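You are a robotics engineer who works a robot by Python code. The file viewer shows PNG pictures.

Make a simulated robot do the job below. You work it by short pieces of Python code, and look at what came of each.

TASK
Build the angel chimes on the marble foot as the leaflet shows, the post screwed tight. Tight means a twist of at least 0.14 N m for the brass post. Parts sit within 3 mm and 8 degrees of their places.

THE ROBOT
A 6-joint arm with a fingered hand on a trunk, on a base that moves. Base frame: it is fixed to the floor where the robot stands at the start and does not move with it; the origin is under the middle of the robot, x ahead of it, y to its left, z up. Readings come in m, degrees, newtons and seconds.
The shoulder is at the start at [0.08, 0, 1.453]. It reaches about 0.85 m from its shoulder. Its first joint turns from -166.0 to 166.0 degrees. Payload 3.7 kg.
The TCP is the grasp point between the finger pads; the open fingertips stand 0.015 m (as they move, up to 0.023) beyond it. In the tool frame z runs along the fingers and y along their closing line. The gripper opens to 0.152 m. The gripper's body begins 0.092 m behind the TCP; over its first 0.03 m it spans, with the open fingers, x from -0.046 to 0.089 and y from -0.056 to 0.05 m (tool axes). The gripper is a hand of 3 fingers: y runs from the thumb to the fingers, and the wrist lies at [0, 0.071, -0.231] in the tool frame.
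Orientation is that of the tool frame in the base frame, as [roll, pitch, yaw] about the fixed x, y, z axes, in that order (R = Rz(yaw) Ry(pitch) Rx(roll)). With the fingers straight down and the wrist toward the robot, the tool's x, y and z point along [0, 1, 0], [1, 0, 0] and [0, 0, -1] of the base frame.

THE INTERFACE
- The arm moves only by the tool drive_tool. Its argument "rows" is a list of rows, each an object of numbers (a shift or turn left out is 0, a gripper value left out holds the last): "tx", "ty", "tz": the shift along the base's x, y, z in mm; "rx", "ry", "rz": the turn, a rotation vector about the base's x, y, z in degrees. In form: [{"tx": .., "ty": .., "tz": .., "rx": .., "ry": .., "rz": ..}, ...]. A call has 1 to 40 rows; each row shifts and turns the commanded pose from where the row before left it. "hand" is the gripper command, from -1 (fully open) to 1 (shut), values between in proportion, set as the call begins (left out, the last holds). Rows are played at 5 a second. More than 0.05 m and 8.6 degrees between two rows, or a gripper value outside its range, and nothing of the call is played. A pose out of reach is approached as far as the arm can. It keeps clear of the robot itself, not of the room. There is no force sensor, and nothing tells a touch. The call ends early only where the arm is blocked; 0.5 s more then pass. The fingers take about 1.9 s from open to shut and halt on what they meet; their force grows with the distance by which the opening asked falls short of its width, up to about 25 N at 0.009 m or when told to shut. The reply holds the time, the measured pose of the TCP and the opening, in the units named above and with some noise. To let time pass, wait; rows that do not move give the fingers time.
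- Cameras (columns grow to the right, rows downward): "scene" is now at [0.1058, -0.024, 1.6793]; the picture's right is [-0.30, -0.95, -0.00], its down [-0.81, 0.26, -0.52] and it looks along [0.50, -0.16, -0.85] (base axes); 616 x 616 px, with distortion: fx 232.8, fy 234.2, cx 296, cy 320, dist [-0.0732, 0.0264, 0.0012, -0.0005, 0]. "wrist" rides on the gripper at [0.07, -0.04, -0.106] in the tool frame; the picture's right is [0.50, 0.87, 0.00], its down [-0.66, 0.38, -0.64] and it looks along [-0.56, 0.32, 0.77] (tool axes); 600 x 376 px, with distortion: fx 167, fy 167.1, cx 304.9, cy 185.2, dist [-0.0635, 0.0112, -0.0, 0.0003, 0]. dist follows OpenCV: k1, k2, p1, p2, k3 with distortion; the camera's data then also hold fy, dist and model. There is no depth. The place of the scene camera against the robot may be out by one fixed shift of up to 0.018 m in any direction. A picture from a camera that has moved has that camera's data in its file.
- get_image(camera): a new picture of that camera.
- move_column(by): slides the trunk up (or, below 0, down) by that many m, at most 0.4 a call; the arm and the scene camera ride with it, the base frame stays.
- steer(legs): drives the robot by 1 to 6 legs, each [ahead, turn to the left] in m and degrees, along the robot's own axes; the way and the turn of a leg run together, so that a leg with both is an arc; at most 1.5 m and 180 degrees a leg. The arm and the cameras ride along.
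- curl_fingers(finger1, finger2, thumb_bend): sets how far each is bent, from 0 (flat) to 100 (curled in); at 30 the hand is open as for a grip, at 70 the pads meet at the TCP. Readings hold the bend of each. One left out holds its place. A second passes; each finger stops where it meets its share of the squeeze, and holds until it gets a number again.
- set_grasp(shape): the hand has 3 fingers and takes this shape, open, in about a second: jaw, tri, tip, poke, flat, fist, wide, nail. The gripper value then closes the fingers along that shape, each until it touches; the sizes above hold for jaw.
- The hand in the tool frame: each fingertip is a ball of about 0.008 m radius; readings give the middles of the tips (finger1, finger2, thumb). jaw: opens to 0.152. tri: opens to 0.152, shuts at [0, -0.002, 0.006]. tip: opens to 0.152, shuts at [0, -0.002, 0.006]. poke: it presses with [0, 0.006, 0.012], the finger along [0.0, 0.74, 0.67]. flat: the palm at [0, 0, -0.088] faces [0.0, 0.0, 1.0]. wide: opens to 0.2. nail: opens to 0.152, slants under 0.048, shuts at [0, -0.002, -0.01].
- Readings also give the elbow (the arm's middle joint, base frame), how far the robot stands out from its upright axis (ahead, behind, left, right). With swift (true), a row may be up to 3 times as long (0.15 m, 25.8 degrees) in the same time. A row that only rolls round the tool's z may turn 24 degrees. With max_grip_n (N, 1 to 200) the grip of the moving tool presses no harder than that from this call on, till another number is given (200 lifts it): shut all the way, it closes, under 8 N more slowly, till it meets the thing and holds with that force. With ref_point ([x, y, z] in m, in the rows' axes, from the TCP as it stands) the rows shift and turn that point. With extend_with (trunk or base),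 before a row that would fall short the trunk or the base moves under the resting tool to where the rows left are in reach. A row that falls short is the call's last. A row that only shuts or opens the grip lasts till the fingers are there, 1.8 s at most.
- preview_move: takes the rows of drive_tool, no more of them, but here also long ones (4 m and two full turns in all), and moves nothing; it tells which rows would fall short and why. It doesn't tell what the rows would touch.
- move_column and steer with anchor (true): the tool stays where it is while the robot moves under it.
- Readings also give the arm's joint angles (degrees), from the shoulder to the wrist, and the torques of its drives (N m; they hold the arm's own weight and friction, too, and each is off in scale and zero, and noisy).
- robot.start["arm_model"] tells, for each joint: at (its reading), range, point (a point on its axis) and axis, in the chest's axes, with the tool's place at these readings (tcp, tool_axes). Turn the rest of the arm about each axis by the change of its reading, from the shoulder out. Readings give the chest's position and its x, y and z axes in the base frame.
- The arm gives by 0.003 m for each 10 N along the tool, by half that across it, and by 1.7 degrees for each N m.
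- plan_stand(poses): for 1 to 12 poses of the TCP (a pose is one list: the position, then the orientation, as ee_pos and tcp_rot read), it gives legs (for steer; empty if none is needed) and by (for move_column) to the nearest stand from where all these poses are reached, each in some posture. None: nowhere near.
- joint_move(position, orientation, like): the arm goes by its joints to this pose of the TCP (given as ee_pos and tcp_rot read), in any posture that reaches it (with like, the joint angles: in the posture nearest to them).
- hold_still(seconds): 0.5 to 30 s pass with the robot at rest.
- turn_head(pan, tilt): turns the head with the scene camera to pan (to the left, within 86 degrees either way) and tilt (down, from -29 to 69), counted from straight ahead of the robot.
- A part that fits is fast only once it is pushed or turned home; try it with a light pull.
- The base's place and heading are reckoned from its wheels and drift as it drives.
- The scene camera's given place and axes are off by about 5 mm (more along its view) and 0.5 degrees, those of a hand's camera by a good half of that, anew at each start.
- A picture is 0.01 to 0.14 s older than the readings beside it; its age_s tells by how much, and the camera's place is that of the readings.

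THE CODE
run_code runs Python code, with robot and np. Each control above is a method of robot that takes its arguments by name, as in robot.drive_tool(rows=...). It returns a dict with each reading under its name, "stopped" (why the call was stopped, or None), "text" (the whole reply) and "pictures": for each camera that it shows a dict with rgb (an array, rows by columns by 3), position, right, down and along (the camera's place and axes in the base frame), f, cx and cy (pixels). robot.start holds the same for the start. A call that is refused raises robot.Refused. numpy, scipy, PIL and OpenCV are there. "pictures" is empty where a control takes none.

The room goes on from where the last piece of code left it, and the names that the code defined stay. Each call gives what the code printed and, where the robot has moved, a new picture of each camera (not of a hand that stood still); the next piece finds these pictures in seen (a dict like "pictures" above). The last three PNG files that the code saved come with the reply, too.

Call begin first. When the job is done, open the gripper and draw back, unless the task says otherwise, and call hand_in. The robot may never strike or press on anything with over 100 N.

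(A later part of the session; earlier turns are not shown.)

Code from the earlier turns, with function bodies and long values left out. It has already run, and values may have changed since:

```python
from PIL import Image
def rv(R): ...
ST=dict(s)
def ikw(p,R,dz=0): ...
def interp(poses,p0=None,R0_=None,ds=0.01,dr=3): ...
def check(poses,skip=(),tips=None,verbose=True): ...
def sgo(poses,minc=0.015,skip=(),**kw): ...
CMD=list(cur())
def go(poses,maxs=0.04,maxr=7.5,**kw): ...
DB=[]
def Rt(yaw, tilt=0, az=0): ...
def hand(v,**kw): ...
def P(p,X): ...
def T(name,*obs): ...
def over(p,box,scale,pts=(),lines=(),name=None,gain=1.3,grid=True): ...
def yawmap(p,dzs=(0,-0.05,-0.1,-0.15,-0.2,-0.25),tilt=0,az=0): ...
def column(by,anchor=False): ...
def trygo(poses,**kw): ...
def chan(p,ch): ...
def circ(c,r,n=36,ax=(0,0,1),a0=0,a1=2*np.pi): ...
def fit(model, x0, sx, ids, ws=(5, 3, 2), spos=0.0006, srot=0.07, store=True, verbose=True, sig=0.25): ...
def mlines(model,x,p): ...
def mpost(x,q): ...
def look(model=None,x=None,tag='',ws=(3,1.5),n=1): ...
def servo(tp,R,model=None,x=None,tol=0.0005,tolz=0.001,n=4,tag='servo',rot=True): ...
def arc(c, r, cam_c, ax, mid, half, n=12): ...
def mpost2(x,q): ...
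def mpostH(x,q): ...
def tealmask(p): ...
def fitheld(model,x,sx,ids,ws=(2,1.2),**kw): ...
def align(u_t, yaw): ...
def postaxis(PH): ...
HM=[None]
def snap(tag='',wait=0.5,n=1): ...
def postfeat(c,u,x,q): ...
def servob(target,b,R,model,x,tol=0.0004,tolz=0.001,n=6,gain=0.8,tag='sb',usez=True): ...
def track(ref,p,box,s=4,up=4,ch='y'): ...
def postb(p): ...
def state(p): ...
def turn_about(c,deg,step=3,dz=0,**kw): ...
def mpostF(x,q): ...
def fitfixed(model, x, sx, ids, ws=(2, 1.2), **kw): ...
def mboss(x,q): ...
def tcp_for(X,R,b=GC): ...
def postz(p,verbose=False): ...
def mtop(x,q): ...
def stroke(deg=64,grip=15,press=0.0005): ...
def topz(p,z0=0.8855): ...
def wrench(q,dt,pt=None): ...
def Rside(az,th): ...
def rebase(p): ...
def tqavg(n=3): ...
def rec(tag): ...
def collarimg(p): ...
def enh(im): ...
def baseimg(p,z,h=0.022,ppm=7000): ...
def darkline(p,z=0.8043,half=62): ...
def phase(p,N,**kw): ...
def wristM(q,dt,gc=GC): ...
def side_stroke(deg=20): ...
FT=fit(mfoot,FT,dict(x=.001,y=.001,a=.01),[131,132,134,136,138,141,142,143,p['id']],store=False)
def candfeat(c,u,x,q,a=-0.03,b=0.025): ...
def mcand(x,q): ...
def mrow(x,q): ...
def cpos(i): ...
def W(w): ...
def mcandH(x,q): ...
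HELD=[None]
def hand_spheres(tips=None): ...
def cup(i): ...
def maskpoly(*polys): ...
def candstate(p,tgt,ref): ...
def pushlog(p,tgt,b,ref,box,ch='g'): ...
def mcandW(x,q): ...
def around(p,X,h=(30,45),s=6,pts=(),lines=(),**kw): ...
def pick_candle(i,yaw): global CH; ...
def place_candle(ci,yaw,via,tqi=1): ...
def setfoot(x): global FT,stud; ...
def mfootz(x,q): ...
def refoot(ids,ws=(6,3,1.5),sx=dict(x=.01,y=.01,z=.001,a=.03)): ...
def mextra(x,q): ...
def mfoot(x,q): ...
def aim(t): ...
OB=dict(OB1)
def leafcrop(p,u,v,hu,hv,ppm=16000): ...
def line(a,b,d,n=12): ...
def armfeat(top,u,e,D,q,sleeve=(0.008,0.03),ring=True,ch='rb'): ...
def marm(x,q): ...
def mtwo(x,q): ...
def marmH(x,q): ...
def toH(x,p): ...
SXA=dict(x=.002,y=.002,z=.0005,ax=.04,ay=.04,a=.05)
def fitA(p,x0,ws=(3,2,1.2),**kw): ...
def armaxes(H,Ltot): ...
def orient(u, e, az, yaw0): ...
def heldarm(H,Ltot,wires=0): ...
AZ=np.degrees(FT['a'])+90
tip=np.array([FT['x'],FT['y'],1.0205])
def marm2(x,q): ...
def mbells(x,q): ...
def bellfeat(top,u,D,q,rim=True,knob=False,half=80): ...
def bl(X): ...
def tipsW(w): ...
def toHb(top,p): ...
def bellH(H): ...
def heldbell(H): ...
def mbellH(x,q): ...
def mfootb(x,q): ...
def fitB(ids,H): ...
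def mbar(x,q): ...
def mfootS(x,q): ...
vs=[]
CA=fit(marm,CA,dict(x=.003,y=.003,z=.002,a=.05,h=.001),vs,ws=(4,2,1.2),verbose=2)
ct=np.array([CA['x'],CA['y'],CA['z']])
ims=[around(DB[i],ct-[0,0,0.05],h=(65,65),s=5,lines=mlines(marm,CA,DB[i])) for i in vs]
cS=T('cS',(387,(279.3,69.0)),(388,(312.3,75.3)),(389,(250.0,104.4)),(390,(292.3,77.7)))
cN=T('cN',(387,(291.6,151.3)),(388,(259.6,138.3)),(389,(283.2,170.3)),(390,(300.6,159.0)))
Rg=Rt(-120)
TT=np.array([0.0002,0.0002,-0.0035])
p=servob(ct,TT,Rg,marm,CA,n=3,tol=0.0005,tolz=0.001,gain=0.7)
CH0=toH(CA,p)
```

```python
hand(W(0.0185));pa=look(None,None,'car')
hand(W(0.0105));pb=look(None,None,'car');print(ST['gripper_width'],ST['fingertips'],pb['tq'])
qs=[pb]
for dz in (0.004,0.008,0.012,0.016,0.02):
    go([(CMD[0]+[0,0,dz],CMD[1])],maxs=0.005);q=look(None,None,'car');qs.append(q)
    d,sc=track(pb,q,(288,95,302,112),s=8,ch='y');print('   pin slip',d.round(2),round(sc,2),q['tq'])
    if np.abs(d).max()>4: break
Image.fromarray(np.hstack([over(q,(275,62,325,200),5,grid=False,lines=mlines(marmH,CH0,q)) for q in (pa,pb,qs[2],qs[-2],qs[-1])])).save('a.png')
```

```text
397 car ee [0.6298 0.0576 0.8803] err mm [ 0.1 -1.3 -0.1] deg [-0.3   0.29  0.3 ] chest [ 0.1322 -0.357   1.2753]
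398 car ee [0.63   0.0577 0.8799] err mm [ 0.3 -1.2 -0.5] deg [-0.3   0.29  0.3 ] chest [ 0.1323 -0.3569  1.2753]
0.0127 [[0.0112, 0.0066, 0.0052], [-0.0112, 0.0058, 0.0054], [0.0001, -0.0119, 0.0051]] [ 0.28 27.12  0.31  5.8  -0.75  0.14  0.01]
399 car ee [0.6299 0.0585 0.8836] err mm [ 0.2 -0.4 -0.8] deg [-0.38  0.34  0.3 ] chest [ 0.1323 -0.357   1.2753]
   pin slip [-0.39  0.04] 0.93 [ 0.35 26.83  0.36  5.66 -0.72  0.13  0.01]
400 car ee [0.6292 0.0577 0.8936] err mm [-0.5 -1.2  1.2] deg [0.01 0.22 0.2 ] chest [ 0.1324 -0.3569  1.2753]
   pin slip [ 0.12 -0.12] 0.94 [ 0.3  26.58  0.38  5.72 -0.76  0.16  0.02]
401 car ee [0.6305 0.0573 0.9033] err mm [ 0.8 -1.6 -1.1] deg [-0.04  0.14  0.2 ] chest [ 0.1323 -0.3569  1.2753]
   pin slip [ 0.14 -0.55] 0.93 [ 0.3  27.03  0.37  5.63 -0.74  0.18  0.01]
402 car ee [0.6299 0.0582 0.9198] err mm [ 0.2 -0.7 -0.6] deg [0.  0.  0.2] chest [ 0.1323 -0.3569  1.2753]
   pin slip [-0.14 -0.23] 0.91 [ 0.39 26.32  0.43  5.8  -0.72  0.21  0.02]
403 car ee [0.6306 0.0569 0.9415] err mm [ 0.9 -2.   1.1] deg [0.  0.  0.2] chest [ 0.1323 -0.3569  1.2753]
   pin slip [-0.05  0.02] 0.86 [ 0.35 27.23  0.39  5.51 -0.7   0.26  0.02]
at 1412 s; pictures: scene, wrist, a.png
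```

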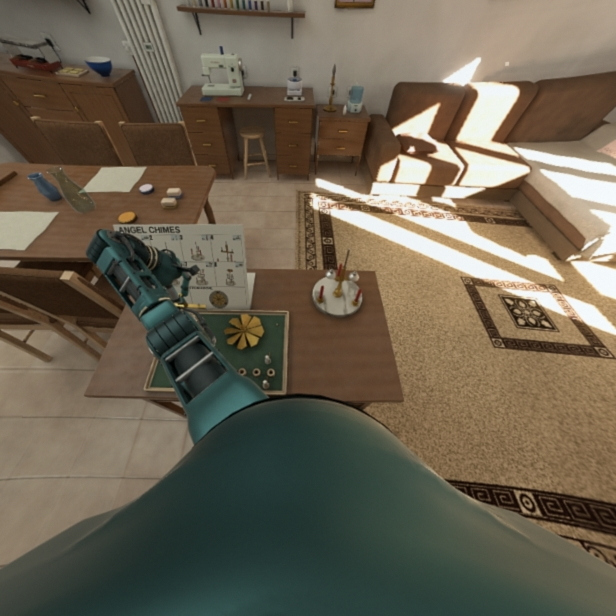

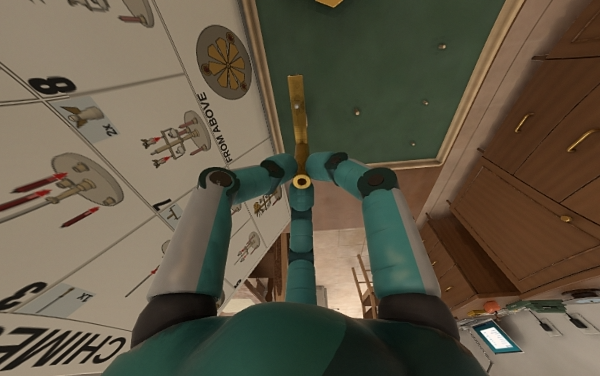

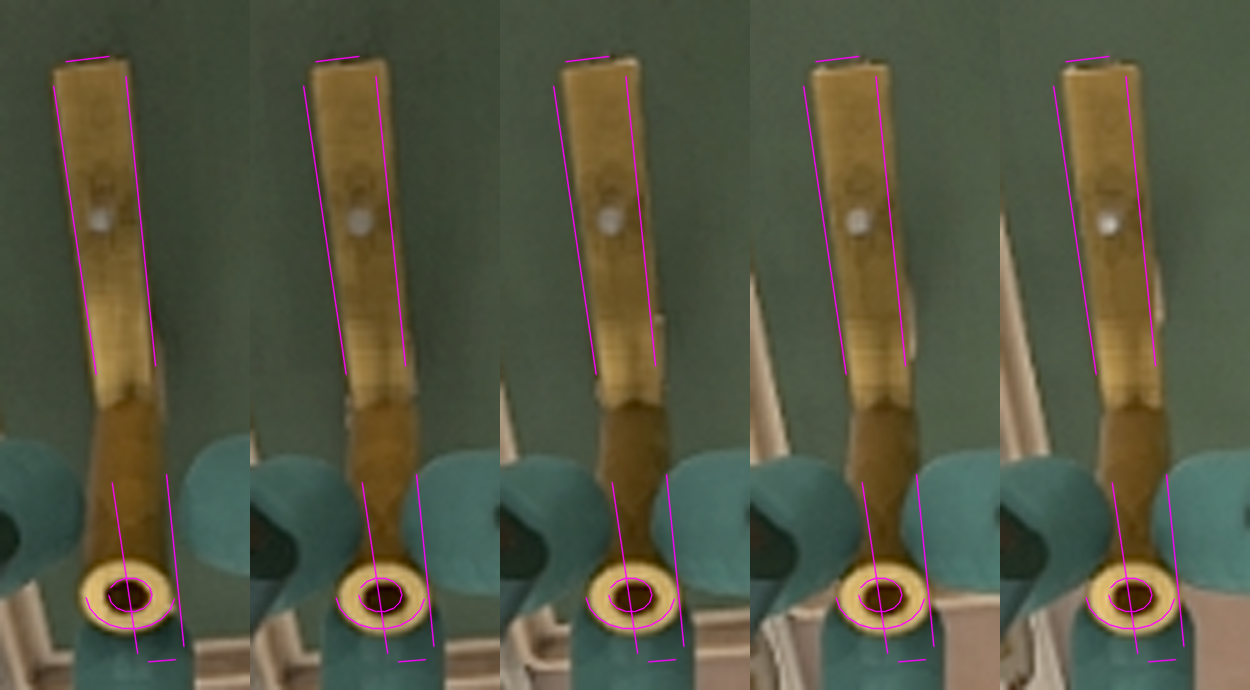

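```python
for k in [k for k in OB if k.startswith('cb')]+['carr']: OB.pop(k)
OB['stand']=(ct[0],ct[1],0.007,0.855)
Hs=[fitA(q,CH0,verbose=False) for q in qs[2:]]
for h in Hs: b,u,e=armaxes(h,0.058);print((b*1e3).round(2),u.round(4),round(h['a'],4))
CH={k:np.mean([h[k] for h in Hs[-2:]]) for k in CH0}
b_t,u_t,e_t=armaxes(CH,0.058);HELD[0]=heldarm(CH,0.058,wires=0.042)
HM[0]=maskpoly([(281,66),(308,66),(314,150),(318,196),(286,196),(288,140)])
Rp=orient(u_t,e_t,AZ,-125);tp=tip+[0,0,0.03]-Rp@b_t
path=[(CMD[0]+[-0.003,0,0.03],CMD[1]),(np.array([0.61,0.01,0.99]),Rt(-115,3,0)),(np.array([0.62,-0.16,1.02]),Rt(-115,6,0)),(np.array([0.68,-0.33,1.07]),Rt(-120,6,0)),(np.array([0.745,-0.42,1.11]),Rp),(tp,Rp)]
sgo(path,minc=0.012)
p=servob(tip+[0,0,0.03],b_t,Rp,mfoot,FT,n=1,tol=0.001,tolz=0.002)
over(p,(230,30,380,200),6,lines=mlines(marmH,CH,p)+mlines(mfoot,FT,p),pts=[tip],name='a.png');
```

```text
[ 0.19  0.5  53.57] [ 0.01    0.0002 -0.9999] 2.5352
[ 0.11  0.56 53.62] [ 0.0109 -0.0009 -0.9999] 2.5331
[-0.35  0.63 53.66] [ 0.0168 -0.0008 -0.9999] 2.5355
[-0.4   0.74 53.67] [ 0.018  -0.0046 -0.9998] 2.5358
clear 0.029 post margin -3.7 jump 5.5 q_end [  13.   68.    0.   64.  -17.  -96. -160.]
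Traceback (most recent call last):
  File "code160", line 10, in <module>
    sgo(path,minc=0.012)
    ~~~^^^^^^^^^^^^^^^^^
  File "code11", line 21, in sgo
    if d<minc or m<0.5 or j>30: raise RuntimeError('path not safe')
                                ^^^^^^^^^^^^^^^^^^^^^^^^^^^^^^^^^^^
RuntimeError: path not safe
at 1412 s; pictures: none, as the robot has not moved
```

```python
def lowm(path,th=6):
    o=[(pp.round(3).tolist(),round(ikw(pp,RR)[1]),ikw(pp,RR)[0].round().tolist()) for pp,RR in interp(path) if ikw(pp,RR)[1]<th]
    for a in o[::max(1,len(o)//6)]: print(a)
lowm(path)
path=[(CMD[0]+[-0.003,0,0.03],CMD[1]),(np.array([0.61,0.01,0.99]),Rt(-115,3,0)),(np.array([0.63,-0.16,1.02]),Rt(-120,7,0)),(np.array([0.70,-0.32,1.07]),Rt(-130,7,0)),(np.array([0.755,-0.42,1.11]),Rt(-132,3,0)),(tp,Rp)]
check(path);lowm(path)
```

```text
([0.61, 0.01, 0.99], 6, [-43.0, 50.0, 0.0, 81.0, -43.0, -109.0, -126.0])
([0.614, -0.066, 1.003], 1, [-37.0, 43.0, 0.0, 99.0, -43.0, -114.0, -138.0])
([0.619, -0.141, 1.017], -1, [-29.0, 39.0, 0.0, 112.0, -42.0, -116.0, -148.0])
([0.639, -0.214, 1.036], -3, [-18.0, 39.0, 0.0, 118.0, -37.0, -118.0, -155.0])
([0.664, -0.285, 1.057], -4, [-7.0, 42.0, 0.0, 117.0, -30.0, -119.0, -160.0])
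([0.696, -0.353, 1.08], -2, [3.0, 48.0, 0.0, 110.0, -24.0, -117.0, -163.0])
([0.74, -0.412, 1.107], 2, [11.0, 58.0, 0.0, 92.0, -20.0, -113.0, -164.0])
clear 0.029 post margin -2.2 jump 5.5 q_end [  13.   68.    0.   64.  -17.  -96. -160.]
([0.61, 0.01, 0.99], 6, [-43.0, 50.0, 0.0, 81.0, -43.0, -109.0, -126.0])
([0.619, -0.066, 1.003], 1, [-36.0, 44.0, 0.0, 98.0, -44.0, -114.0, -136.0])
([0.628, -0.141, 1.017], -1, [-29.0, 40.0, 0.0, 110.0, -44.0, -116.0, -145.0])
([0.652, -0.211, 1.036], -2, [-19.0, 41.0, 0.0, 114.0, -41.0, -117.0, -150.0])
([0.682, -0.278, 1.057], -2, [-9.0, 44.0, 0.0, 112.0, -36.0, -117.0, -153.0])
([0.713, -0.343, 1.079], -1, [1.0, 50.0, 0.0, 105.0, -31.0, -116.0, -155.0])
([0.747, -0.405, 1.104], 3, [9.0, 57.0, 0.0, 93.0, -25.0, -112.0, -156.0])
at 1412 s; pictures: none, as the robot has not moved
```

```python
sgo([(CMD[0]+[-0.003,0,0.03],CMD[1]),(np.array([0.605,0.0,0.985]),Rt(-115,3,0))],minc=0.012)
column(0.08,anchor=True)
path=[(np.array([0.63,-0.16,1.02]),Rt(-118,5,0)),(np.array([0.70,-0.32,1.07]),Rt(-125,5,0)),(np.array([0.755,-0.42,1.11]),Rt(-127,2,0)),(tp,Rp)]
sgo(path,minc=0.012)
p=servob(tip+[0,0,0.03],b_t,Rp,mfoot,FT,n=1,tol=0.001,tolz=0.002)
over(p,(230,30,380,200),6,lines=mlines(marmH,CH,p)+mlines(mfoot,FT,p),pts=[tip],name='a.png');
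```

```text
clear 0.035 fan margin 4.8 jump 5.5 q_end [ -42.   47.    0.   85.  -43. -110. -128.]
t 1416.0 pos [0.6049, 0.0005, 0.9882] rot [-177.2, 1.3, -114.8] w 0.0129 bend [68.0, 68.0, 67.0] q [-42.5, 40.8, 0.0, 79.9, -40.7, -101.6, -119.8] chest [0.133, -0.353, 1.3539]
clear 0.029 post margin 7.5 jump 4.1 q_end [  13.   59.    0.   65.  -17.  -89. -158.]
404 sb ee [ 0.8139 -0.4375  1.1047] err mm [0.3 1.5 0.5] deg [ 0.06 -0.09  0.01] chest [ 0.1331 -0.3534  1.354 ]
   off mm [ 0.87 -1.16  0.16] deg [-0.   -0.03 -0.02]
405 sb ee [ 0.8132 -0.4391  1.1034] err mm [-1.1  0.9 -0.9] deg [0.03 0.05 0.01] chest [ 0.1332 -0.3534  1.354 ]
   off mm [0.28 0.57 1.01] deg [ 0.02  0.01 -0.05]
at 1422 s; pictures: scene, wrist, a.png
```

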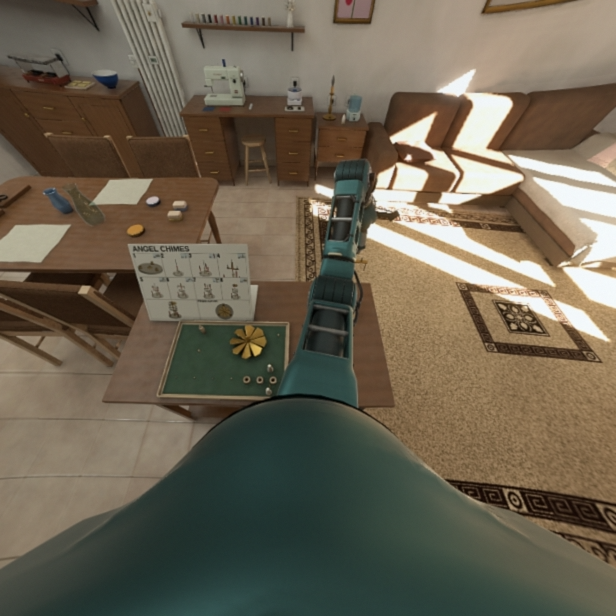

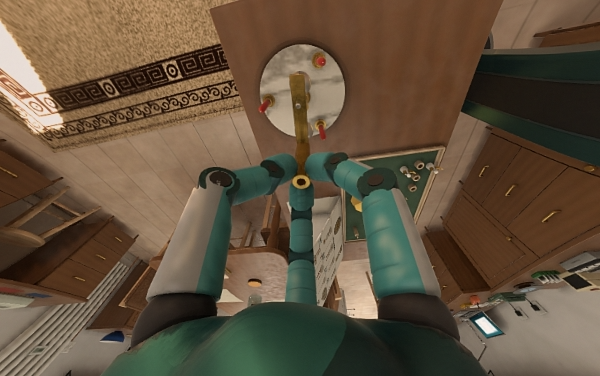

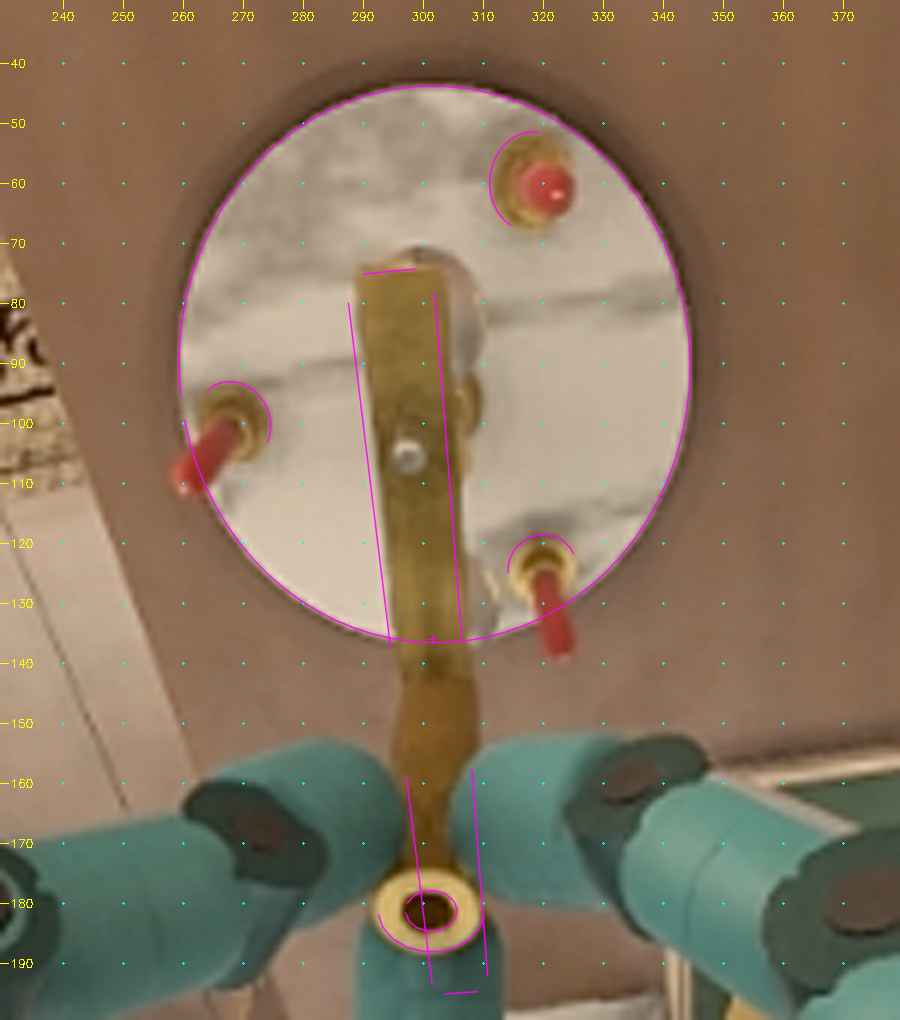

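```python
def mcarH(x,q):
    top=q['t']+q['R']@np.array([x['x'],x['y'],x['z']]);u=q['R']@np.array([x['ax'],x['ay'],-1.]);e=q['R']@np.array([np.cos(x['a']),np.sin(x['a']),0])
    F=armfeat(top,u,e,x,q,sleeve=(0.03,0.042))
    u=u/np.linalg.norm(u);e=e-u*(e@u);e/=np.linalg.norm(e);s=np.sign((q['c']-top)@e)
    F.append(circ(top-u*0.0402+s*e*x.get('pr',0.044),0.0017,12,u)+('b',-1))
    return F
def fitC(ids,H,sx=None,**kw):
    ms=[DB[i].pop('mask',None) for i in ids]
    try: return fit(mcarH,H,sx or SXA,ids,ws=(3,2,1.2),store=False,**kw)
    finally:
        for i,m in zip(ids,ms):
            if m is not None: DB[i]['mask']=m
x=fitC([396],dict(CH0,pr=0.044),dict(pr=.002));print(x['pr']);CH['pr']=x['pr']
for i in (396,402,403,404,405):
    h=fitC([i],CH,verbose=False);b,u,e=armaxes(h,0.058);print(i,(b*1e3).round(2),u.round(4),round(h['a'],4))
CH=fitC([404,405],CH);b_t,u_t,e_t=armaxes(CH,0.058)
Rn=orient(u_t,e_t,AZ,-125);dR=Rn@p['Rt'].T;print(np.degrees(rv(dR)));Rp=Rn
go([(CMD[0]+(tip+[0,0,0.008]-Rn@b_t-p['t']),dR@CMD[1])],maxs=0.008)
p=servob(tip+[0,0,0.004],b_t,Rp,mfoot,FT,n=3,tolz=0.0015,gain=0.7)
h=fitC([p['id']-1,p['id']],CH);print(armaxes(h,0.058))
over(p,(270,60,335,200),7,lines=mlines(mcarH,CH,p),pts=[tip],name='a.png');
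```

```text
edges 81 med px 0.157 pr=0.0441(0.12)
0.044090772236006145
396 [ 0.16 -0.63 53.66] [ 0.0167  0.006  -0.9998] 2.5236
402 [-0.28  0.72 53.35] [ 0.0192 -0.0048 -0.9998] 2.5287
403 [-0.38  0.79 53.5 ] [ 0.0193 -0.0065 -0.9998] 2.5331
404 [ 0.08  0.96 53.63] [ 0.0094 -0.0137 -0.9999] 2.5424
405 [ 1.    1.2  53.52] [-0.0127 -0.0181 -0.9998] 2.5406
edges 102 med px 0.226 x=0.0005(0.27) y=0.0001(0.16) z=-0.0045(0.38) ax=0.0032(5.26) ay=-0.0163(3.70) a=2.5451(2.71)
[ 0.2832 -1.084   0.5057]
406 sb ee [ 0.8164 -0.4376  1.0813] err mm [ 2.2  1.7 -1.8] deg [ 0.32 -0.19  0.51] chest [ 0.1332 -0.3534  1.354 ]
   off mm [-1.88 -1.56 -4.11] deg [-0.35  0.06 -0.48]
407 sb ee [ 0.8147 -0.4387  1.0796] err mm [ 1.8  1.6 -0.6] deg [ 0.32 -0.19  0.51] chest [ 0.1331 -0.3534  1.354 ]
   off mm [-0.06 -0.64 -2.02] deg [-0.35  0.05 -0.44]
408 sb ee [ 0.8145 -0.4398  1.0791] err mm [1.7 1.  0.3] deg [ 0.32 -0.19  0.51] chest [ 0.1332 -0.3534  1.354 ]
   off mm [ 0.51  0.08 -0.18] deg [-0.34  0.07 -0.45]
409 sb ee [ 0.8141 -0.4404  1.0777] err mm [ 0.9  0.3 -1. ] deg [ 0.32 -0.19  0.51] chest [ 0.1331 -0.3534  1.354 ]
   off mm [-0.75  1.04 -0.15] deg [-0.38  0.11 -0.47]
edges 102 med px 0.159 x=0.0008(0.25) y=-0.0001(0.15) z=-0.0047(0.36) ax=0.0108(4.92) ay=-0.0191(3.43) a=2.5517(2.23)
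(array([0.0001, 0.0011, 0.0533]), array([ 0.0107, -0.0191, -0.9998]), array([-0.8309,  0.556 , -0.0195]))
at 1428 s; pictures: scene, wrist, a.png
```

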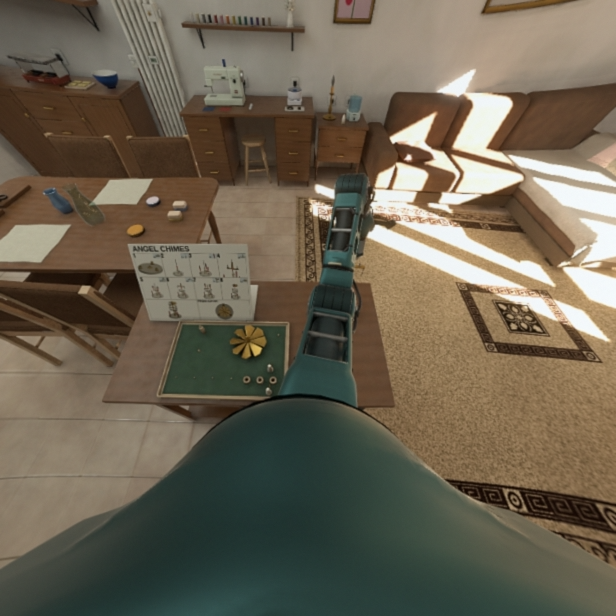

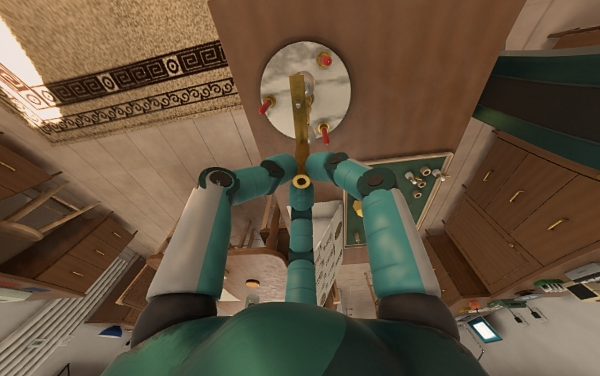

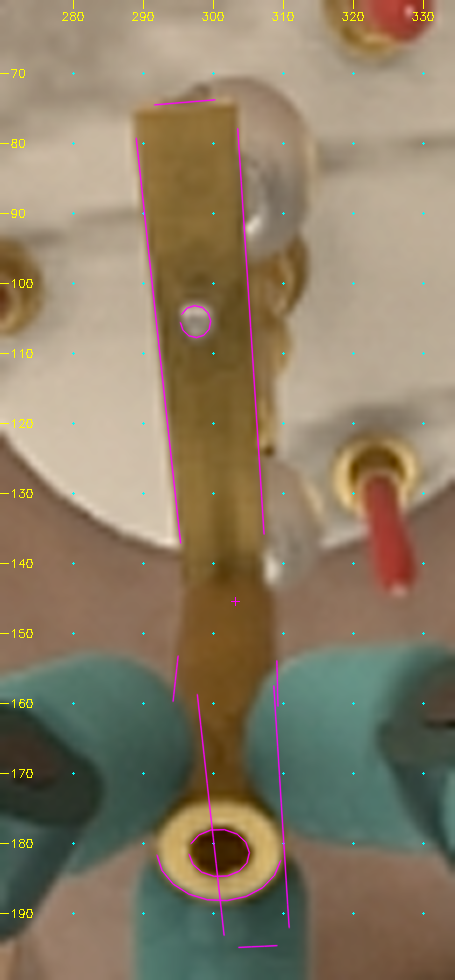

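```python
CH={k:(CH[k]+h[k])/2 for k in CH};b_t,u_t,e_t=armaxes(CH,0.058)
p=servob(tip+[0,0,0.003],b_t,Rp,mfoot,FT,n=2,tol=0.0005,tolz=0.0015,gain=0.6)
ref=p;box=(290,96,305,114);t0=p['tq'].copy()
for dz in (0.002,0.002,0.002,0.003,0.005,0.008,0.012):
    w=p['t']+p['Rt']@b_t;ex=(tip-w);ex[2]=0;ex=np.clip(ex*0.3,-0.0004,0.0004)
    go([(CMD[0]+ex+[0,0,-dz],CMD[1])],maxs=0.004)
    p=look(mfoot,FT,'ins');d=pushlog(p,tip,b_t,ref,box,ch='y')
    if p['tq'][1]<t0[1]-3 or np.abs(d).max()>2: break
Image.fromarray(np.hstack([over(q,(270,60,335,200),6,grid=False) for q in (ref,p)])).save('a.png')
```

```text
410 sb ee [ 0.8141 -0.4404  1.0777] err mm [ 0.9  0.3 -1. ] deg [ 0.32 -0.19  0.51] chest [ 0.1332 -0.3534  1.354 ]
   off mm [-0.76  0.9  -1.26] deg [-0.37  0.11 -0.46]
411 sb ee [ 0.8133 -0.4405  1.0774] err mm [ 0.6 -0.3 -0.5] deg [ 0.32 -0.19  0.51] chest [ 0.1332 -0.3534  1.354 ]
   off mm [-0.03  0.85 -0.24] deg [-0.36  0.12 -0.48]
412 sb ee [ 0.8133 -0.4405  1.0775] err mm [ 0.6 -0.8 -0.3] deg [ 0.32 -0.19  0.51] chest [ 0.1331 -0.3534  1.354 ]
   off mm [-0.03  0.87 -0.35] deg [-0.36  0.12 -0.48]
413 ins ee [ 0.8149 -0.44    1.0743] err mm [ 2.2 -0.6 -1.5] deg [ 0.32 -0.19  0.51] chest [ 0.1332 -0.3534  1.354 ]
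   depth [ 0.65 -0.19  0.4 ] slip px [0.65 0.27] 0.99 lag -1.5 tq [ 0.35 26.87  5.9  -0.32  0.68]
414 ins ee [ 0.8149 -0.4398  1.0729] err mm [ 2.4 -0.4 -0.9] deg [ 0.32 -0.19  0.51] chest [ 0.1332 -0.3534  1.354 ]
   depth [ 0.82 -0.56 -0.41] slip px [0.8  0.89] 0.98 lag -0.3 tq [ 0.39 27.    6.   -0.33  0.69]
415 ins ee [ 0.8139 -0.4392  1.0717] err mm [ 1.6  0.  -0.1] deg [ 0.32 -0.19  0.51] chest [ 0.1332 -0.3534  1.354 ]
   depth [ 0.03  0.11 -2.83] slip px [ 0.65 -0.08] 0.98 lag -0.7 tq [ 0.3  27.16  5.87 -0.31  0.69]
416 ins ee [ 0.8144 -0.4385  1.0676] err mm [ 2.1  0.7 -1.2] deg [ 0.32 -0.19  0.51] chest [ 0.1332 -0.3534  1.354 ]
   depth [-0.57  0.8  -5.57] slip px [0.4  0.02] 0.98 lag -0.5 tq [ 0.47 27.15  5.87 -0.32  0.68]
417 ins ee [ 0.8126 -0.4385  1.0637] err mm [ 0.2  1.  -0.1] deg [ 0.32 -0.19  0.51] chest [ 0.1332 -0.3534  1.354 ]
   depth [-1.3   0.32 -9.93] slip px [0.31 0.28] 0.98 lag 0.2 tq [ 0.36 27.13  5.79 -0.29  0.67]
418 ins ee [ 0.8139 -0.4395  1.0553] err mm [ 1.1  0.1 -0.5] deg [ 0.32 -0.19  0.51] chest [ 0.1331 -0.3534  1.354 ]
   depth [ -0.15  -0.39 -18.65] slip px [1.03 0.51] 0.98 lag -0.5 tq [ 0.48 26.93  6.02 -0.34  0.69]
419 ins ee [ 0.814  -0.4377  1.0419] err mm [ 1.1  1.8 -1.9] deg [ 0.32 -0.19  0.51] chest [ 0.1331 -0.3534  1.354 ]
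   depth [ -0.42   0.84 -31.81] slip px [ 0.68 -0.17] 0.98 lag -1.7 tq [ 0.34 27.11  6.15 -0.31  0.66]
at 1441 s; pictures: scene, wrist, a.png
```

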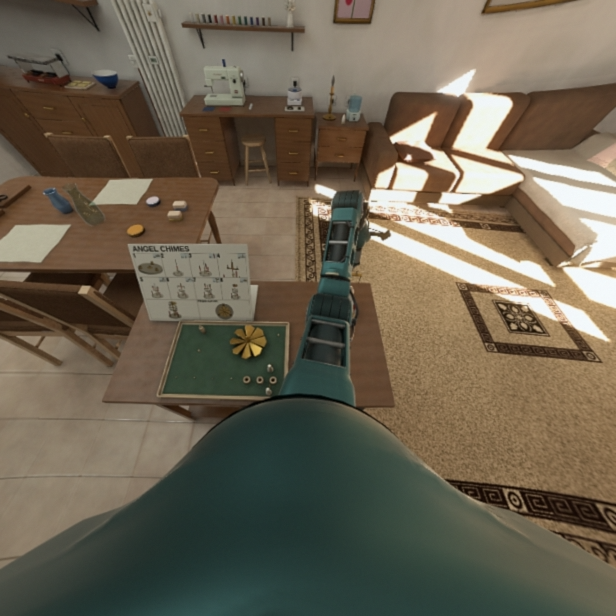

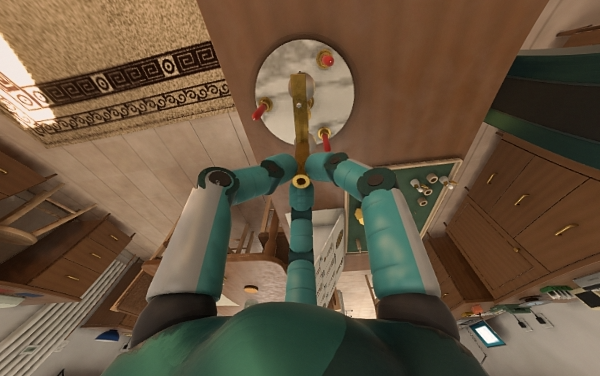

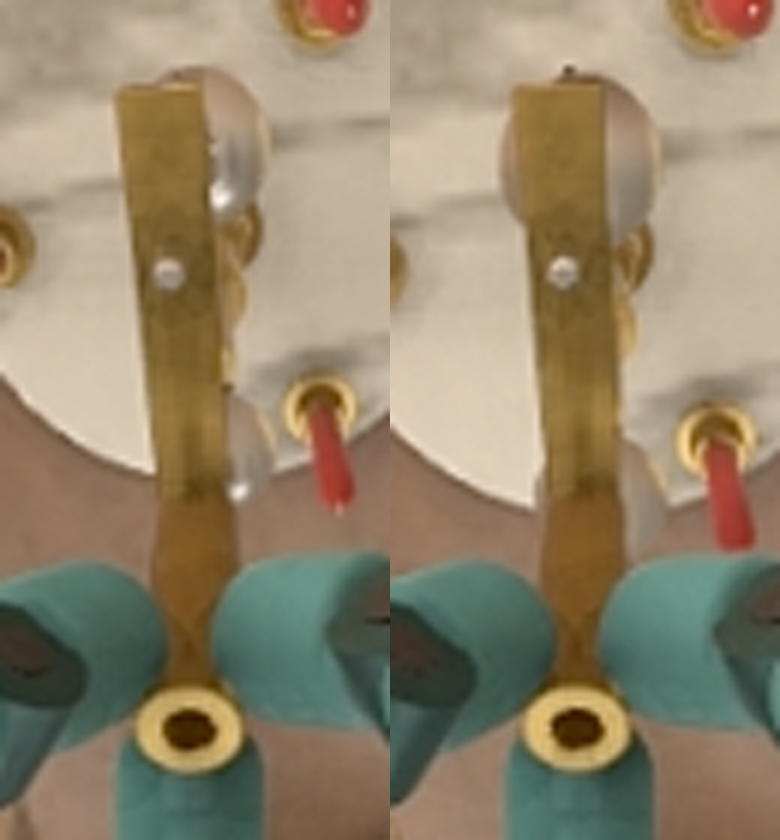

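```python
for dz in (0.015,0.015,0.010):
    w=p['t']+p['Rt']@b_t;ex=(tip-w);ex[2]=0;ex=np.clip(ex*0.3,-0.0004,0.0004)
    go([(CMD[0]+ex+[0,0,-dz],CMD[1])],maxs=0.005)
    p=look(mfoot,FT,'ins');d=pushlog(p,tip,b_t,ref,box,ch='y')
    if p['tq'][1]<t0[1]-3 or np.abs(d).max()>2.5: break
h=fitC([p['id']],CH);b,u,e=armaxes(h,0.058);w=p['Rt']@e;azc=np.degrees(np.arctan2(w[1],w[0]))%180;print('az',azc,AZ,'bottom',p['t']+p['Rt']@b)
over(p,(250,50,350,230),6,lines=mlines(mcarH,h,p),name='a.png');
```

```text
420 ins ee [ 0.8147 -0.4405  1.0288] err mm [ 1.7 -0.8  0. ] deg [ 0.32 -0.19  0.51] chest [ 0.1328 -0.3529  1.354 ]
   depth [  0.05  -0.82 -45.39] slip px [0.97 1.6 ] 0.93 lag -0.3 tq [ 0.97 25.81  6.29 -0.78  0.87]
421 ins ee [ 0.8132 -0.4382  1.0143] err mm [0.2 1.3 0.5] deg [ 0.32 -0.19  0.51] chest [ 0.1332 -0.3534  1.354 ]
   depth [ -0.66   0.4  -59.95] slip px [0.68 0.21] 0.9 lag 0.2 tq [ 0.45 26.63  6.14 -0.32  0.64]
422 ins ee [ 0.8152 -0.4396  1.0027] err mm [ 2.  -0.  -1.1] deg [ 0.32 -0.19  0.51] chest [ 0.1331 -0.3533  1.354 ]
   depth [  0.12  -0.33 -70.64] slip px [0.66 0.11] 0.87 lag -0.5 tq [ 0.76 26.47  5.85 -0.35  0.8 ]
edges 49 med px 0.198 x=0.0013(0.29) y=-0.0004(0.17) z=-0.0045(0.42) ax=0.0206(5.59) ay=-0.0284(4.56) a=2.5606(4.12)
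az 91.00975665360781 91.41560565547447 bottom [ 0.8128 -0.4393  0.9498]
at 1447 s; pictures: scene, wrist, a.png
```

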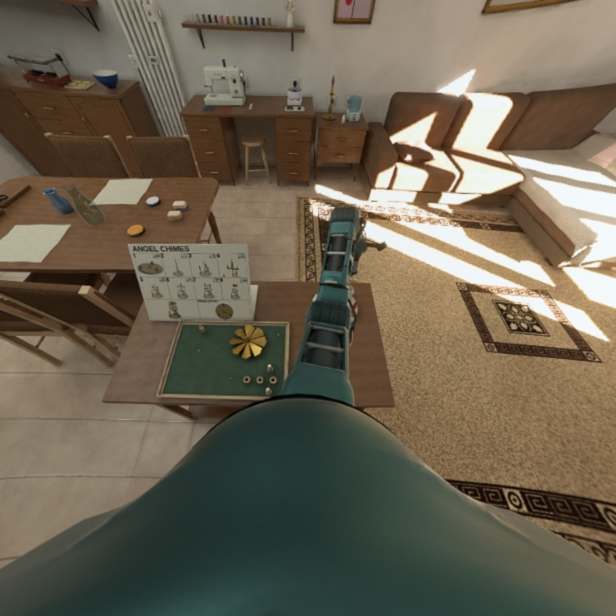

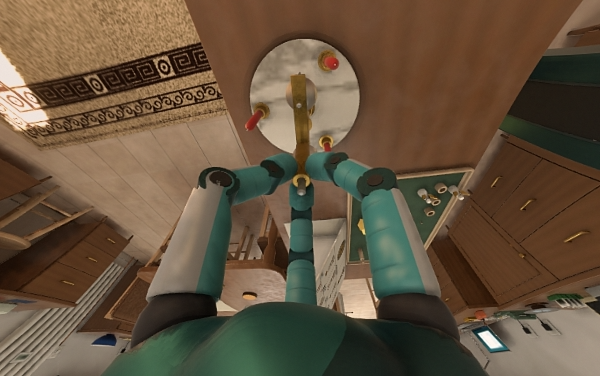

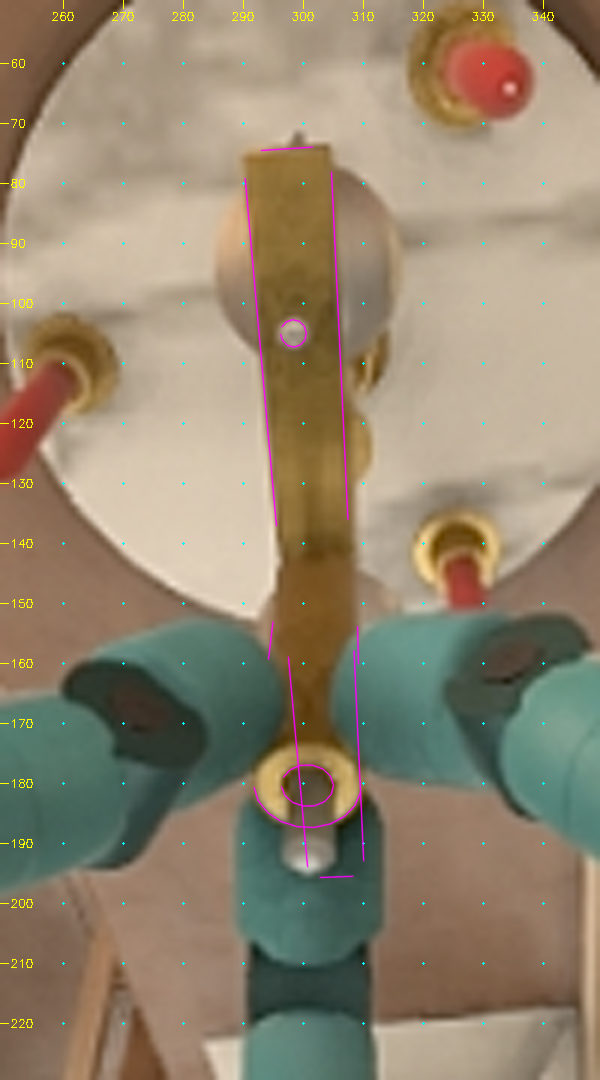

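```python
t1=p['tq'].copy();ref=p;seat=np.r_[tip[:2],0.9405]
for dz in (0.004,0.002,0.0015,0.0012,0.0012,0.001):
    go([(CMD[0]+[0,0,-dz],CMD[1])],maxs=0.002)
    p=look(mfoot,FT,'ins');d=pushlog(p,seat,b_t,ref,(291,170,312,186),ch='rb')
    if p['tq'][1]<t1[1]-2.0 or np.abs(d).max()>1.0: break
over(p,(250,50,350,230),6,name='a.png');
```

```text
423 ins ee [ 0.814  -0.4396  0.9989] err mm [ 0.8 -0.  -0.9] deg [ 0.32 -0.19  0.51] chest [ 0.1332 -0.3534  1.354 ]
   depth [-0.76  0.21  5.94] slip px [-0.38  0.05] 0.99 lag 0.0 tq [ 0.44 26.34  6.24 -0.35  0.61]
424 ins ee [ 0.8148 -0.4408  0.9974] err mm [ 1.6 -1.2 -0.4] deg [ 0.32 -0.19  0.51] chest [ 0.1331 -0.3534  1.354 ]
   depth [ 0.17 -0.44  4.16] slip px [-0.    0.16] 1.0 lag 0.3 tq [ 0.43 26.14  6.37 -0.34  0.8 ]
425 ins ee [ 0.8139 -0.4404  0.9966] err mm [ 0.7 -0.8  0.3] deg [ 0.32 -0.19  0.51] chest [ 0.1331 -0.3533  1.354 ]
   depth [ 0.18 -0.55  2.23] slip px [ 0.25 -0.01] 1.0 lag -0.2 tq [ 0.72 26.59  6.38 -0.5   0.77]
426 ins ee [ 0.8141 -0.4397  0.9951] err mm [ 0.9 -0.1  0. ] deg [ 0.32 -0.19  0.51] chest [ 0.133  -0.3534  1.354 ]
   depth [ 0.23 -0.1   1.53] slip px [ 0.15 -0.33] 0.99 lag 0.3 tq [ 0.45 26.41  6.09 -0.35  0.68]
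427 ins ee [ 0.8126 -0.4395  0.9945] err mm [-0.6  0.1  0.6] deg [ 0.26 -0.27  0.51] chest [ 0.1332 -0.3534  1.354 ]
   depth [-1.22  0.17  0.57] slip px [-0.46  0.35] 0.99 lag 0.6 tq [ 0.38 24.91  5.5  -0.3   0.37]
428 ins ee [ 0.8126 -0.4393  0.9941] err mm [-0.6  0.3  1.2] deg [ 0.26 -0.27  0.51] chest [ 0.1327 -0.3535  1.354 ]
   depth [-1.14  0.35  0.23] slip px [-0.46  0.5 ] 0.98 lag 1.2 tq [ 0.   22.62  4.72 -0.08  0.18]
at 1454 s; pictures: scene, wrist, a.png
```

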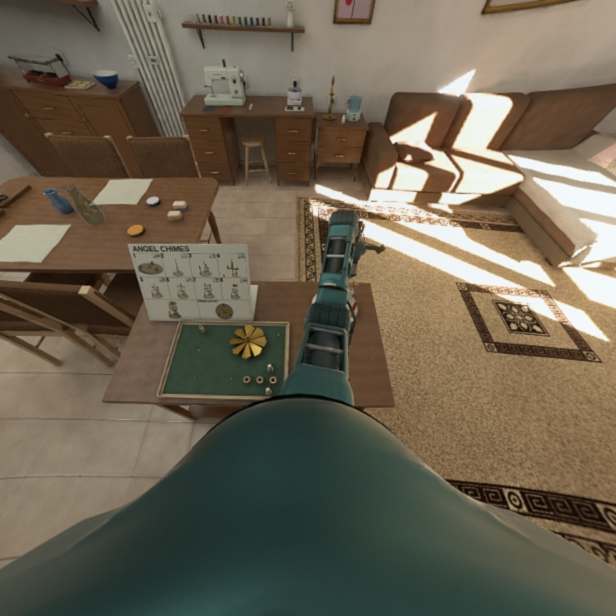

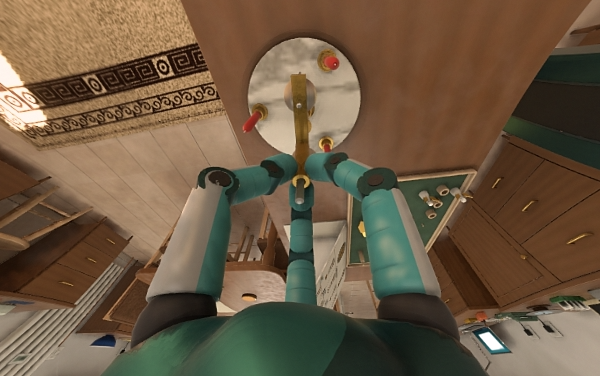

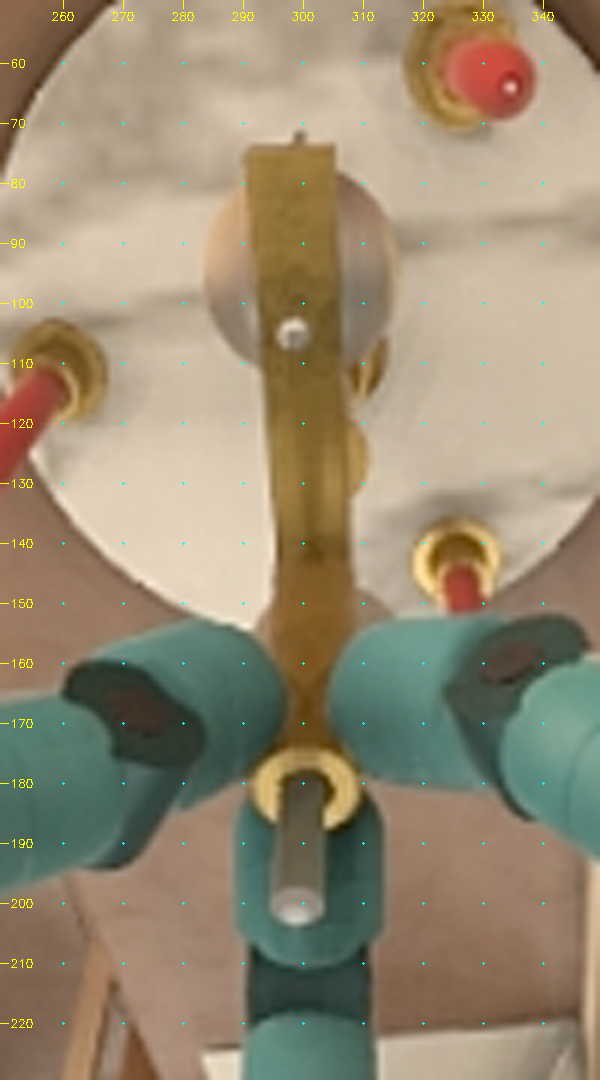

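```python
go([(CMD[0]+[0.0004,0,0.0013],CMD[1])])
hand(W(0.018));hand(W(0.028));HELD[0]=None;HM[0]=None
vs=[look(mfoot,FT,'rel')['id']]
go([(CMD[0]+[0,0,0.055],CMD[1])],maxs=0.01)
hand(W(0.055))
OB['barm']=(tip[0],tip[1],0.007,0.999)
for i,s in enumerate((-0.06,-0.044,-0.03,-0.015,0.015,0.03,0.044,0.06)):
    c=tip+s*np.array([np.cos(np.radians(AZ)),np.sin(np.radians(AZ)),0]);OB['cb%d'%i]=(c[0],c[1],0.007,0.96 if abs(s)==0.044 else 0.945)
vs.append(look(mfoot,FT,'car',n=2)['id'])
for off,yaw in (([0.03,0.03,1.05],-120),([-0.01,0.06,1.045],-160),([-0.05,0,1.05],-178),([-0.03,-0.03,1.05],-160)):
    tpp=np.r_[tip[:2]+off[:2],off[2]]
    if trygo([(tpp,Rt(yaw))],minc=0.008): vs.append(look(mfoot,FT,'car',n=2)['id'])
CA1=fitfixed(marm2,dict(CA,x=tip[0],y=tip[1],z=0.9985,a=np.radians(91)),dict(x=.002,y=.002,z=.002,a=.05),vs,ws=(3,2,1.2));print(np.degrees(CA1['a']))
ec=np.array([np.cos(CA1['a']),np.sin(CA1['a']),0]);c0=np.array([CA1['x'],CA1['y'],CA1['z']-0.0397])
apS=c0-0.044*ec;apN=c0+0.044*ec
rows=[np.hstack([around(DB[i],X-[0,0,0.005],h=(11,13),s=10,pts=[X],lines=mlines(marm2,CA1,DB[i]),grid=False) for i in vs]) for X in (apS,apN)]
Image.fromarray(np.vstack(rows)).save('a.png')
print(vs)
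for X in (apS,apN): print([P(DB[i],X).round(1) for i in vs])
```

```text
429 rel ee [ 0.8126 -0.4397  0.995 ] err mm [-1.  -0.1  0.8] deg [ 0.32 -0.19  0.51] chest [ 0.1322 -0.3553  1.354 ]
430 car ee [ 0.8146 -0.4363  1.0503] err mm [1.  3.3 1.1] deg [ 0.32 -0.19  0.51] chest [ 0.1323 -0.3553  1.354 ]
clear 0.015 post margin 16.7 jump 4.1 q_end [  10.   60.    0.   51.  -17.  -76. -154.]
431 car ee [ 0.8433 -0.4085  1.0504] err mm [0.5 0.7 0.4] deg [ 0.12 -0.19  0.3 ] chest [ 0.1324 -0.3551  1.354 ]
clear 0.017 post margin 18.2 jump 2.9 q_end [   4.   59.    0.   52.  -37.  -97. -116.]
432 car ee [ 0.8046 -0.378   1.0456] err mm [1.8 1.2 0.6] deg [-0.19 -0.07  0.4 ] chest [ 0.1322 -0.3551  1.354 ]
clear 0.015 post margin 6.4 jump 1.7 q_end [  10.   55.    0.   62.  -41. -109. -111.]
433 car ee [ 0.7646 -0.4408  1.0513] err mm [ 1.8 -1.6  1.3] deg [ 0.11 -0.3   0.2 ] chest [ 0.1323 -0.3554  1.354 ]
clear 0.015 post margin 8.7 jump 2.5 q_end [  13.   55.    0.   62.  -35.  -96. -126.]
434 car ee [ 0.7837 -0.4682  1.0499] err mm [ 0.9  1.  -0.1] deg [ 0.03 -0.09  0.1 ] chest [ 0.1322 -0.3554  1.354 ]
edges 320 med px 0.195 x=0.8121(0.03) y=-0.4387(0.05) z=0.9983(0.11) a=1.5748(0.75)
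90.22939250772843
[429, 430, 431, 432, 433, 434]
[array([298.5, 106.3]), array([302.1,  90.8]), array([333.4,  55.8]), array([222.2,  57.5]), array([253.6, 144.8]), array([276.4, 137.2])]
[array([303.6, 190.1]), array([305.4, 162.4]), array([326. , 141.4]), array([286.9, 127.2]), array([311., 174.]), array([319.2, 180. ])]
at 1466 s; pictures: scene, wrist, a.png
```

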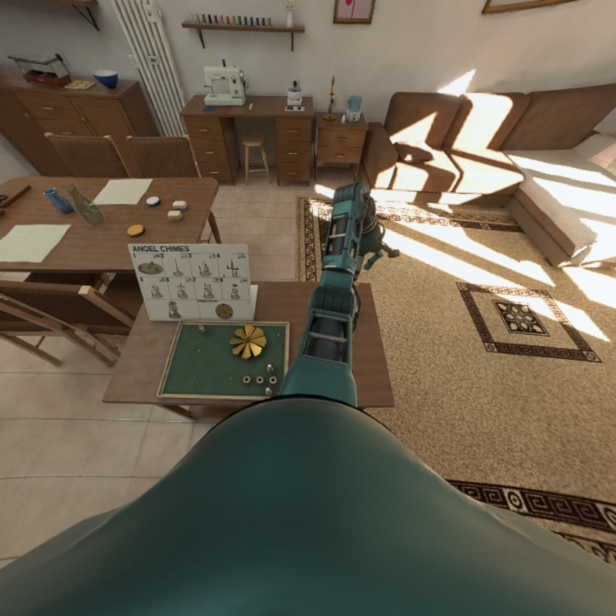

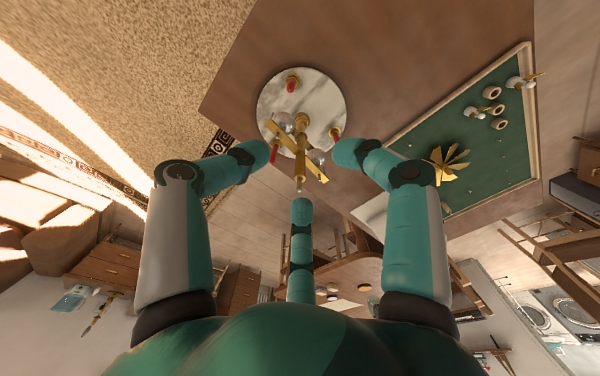

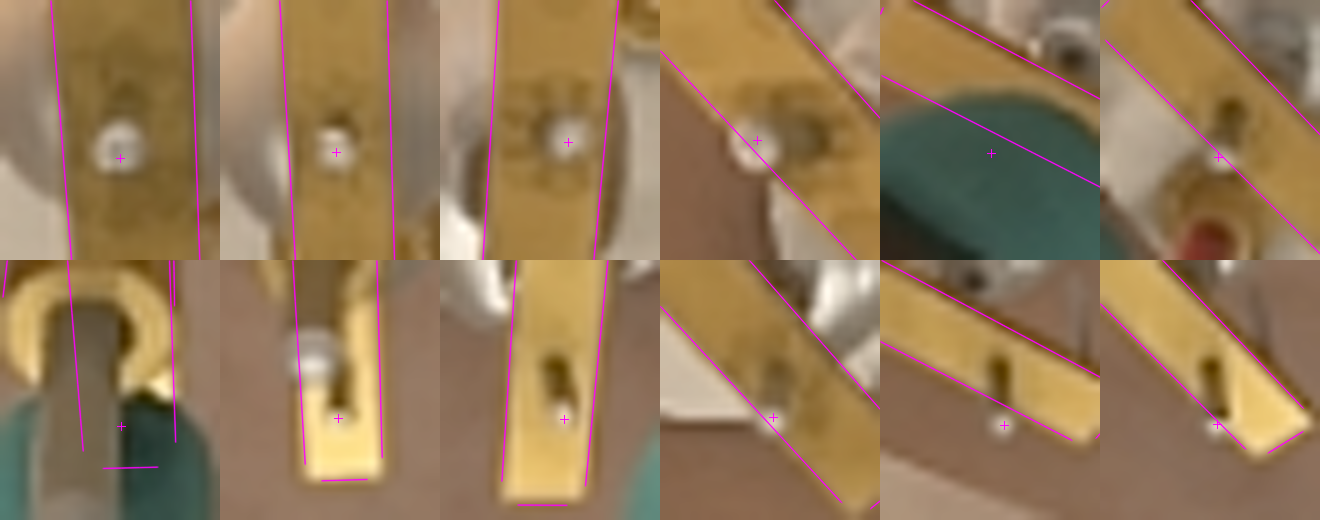

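```python
for c in ((0.436,-0.230,0.83),(0.515,-0.222,0.83),(0.48,-0.22,0.88)):
    print(c);yawmap(c,dzs=(0.06,0.03,0,-0.04))
def ym2(p,dzs=(0,),tilt=0,az=0,rng=range(-270,90,5)):
    for dz in dzs:
        seg=[]
        for y in rng:
            q,m=ikw(np.array(p),Rt(y,tilt,az),dz)
            if q is None or m<3 or q[3]<40: continue
            if seg and y-seg[-1][1]==5 and seg[-1][2]==np.sign(q[6]): seg[-1][1]=y
            else: seg.append([y,y,int(np.sign(q[6]))])
        print('  dz',dz,seg)
for c in (apS,apN):
    print(c);ym2(c+[0,0,0.03],dzs=(0.06,0.03,0,-0.04,-0.08))
sgo([(np.array([0.72,-0.42,1.05]),Rt(-150,6,0)),(np.array([0.60,-0.30,0.96]),Rt(-125,6,0)),(np.array([0.50,-0.19,0.885]),Rt(-110))])
p=look(None,None,'ang',n=2);avs=[p['id']]
```

```text
(0.436, -0.23, 0.83)
  dz 0.06 [[-165, -70], [-50, 40]]
  dz 0.03 [[-155, -70], [-50, 30]]
  dz 0 [[-145, -70], [-50, 25]]
  dz -0.04 [[-135, -75], [-50, 10]]
(0.515, -0.222, 0.83)
  dz 0.06 [[-175, -75], [-55, 45]]
  dz 0.03 [[-165, -75], [-55, 35]]
  dz 0 [[-155, -80], [-55, 25]]
  dz -0.04 [[-145, -80], [-55, 15]]
(0.48, -0.22, 0.88)
  dz 0.06 [[-155, -75], [-55, 25]]
  dz 0.03 [[-145, -75], [-50, 20]]
  dz 0 [[-135, -75], [-50, 10]]
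  dz -0.04 [[-125, -75], [-50, 0]]
[ 0.8123 -0.4827  0.9586]
  dz 0.06 [[-135, -115, -1], [-90, -75, 1]]
  dz 0.03 [[-145, -115, -1], [-90, -60, 1]]
  dz 0 [[-150, -115, -1], [-90, -55, 1]]
  dz -0.04 [[-160, -115, -1], [-90, -45, 1]]
  dz -0.08 [[-165, -115, -1], [-90, -40, 1]]
[ 0.8119 -0.3947  0.9586]
  dz 0.06 [[-140, -105, -1], [-85, -50, 1]]
  dz 0.03 [[-150, -105, -1], [-80, -40, 1]]
  dz 0 [[-155, -105, -1], [-80, -35, 1]]
  dz -0.04 [[-165, -105, -1], [-80, -25, 1]]
  dz -0.08 [[-170, -110, -1], [-80, -20, 1]]
clear 0.018 post margin 10.7 jump 5.9 q_end [ -32.    2.    0.  119.  -33.  -96. -131.]
435 ang ee [ 0.5036 -0.1887  0.883 ] err mm [ 3.6  1.3 -2. ] deg [-0.  -0.   0.2] chest [ 0.1322 -0.3553  1.354 ]
at 1469 s; pictures: scene, wrist
```

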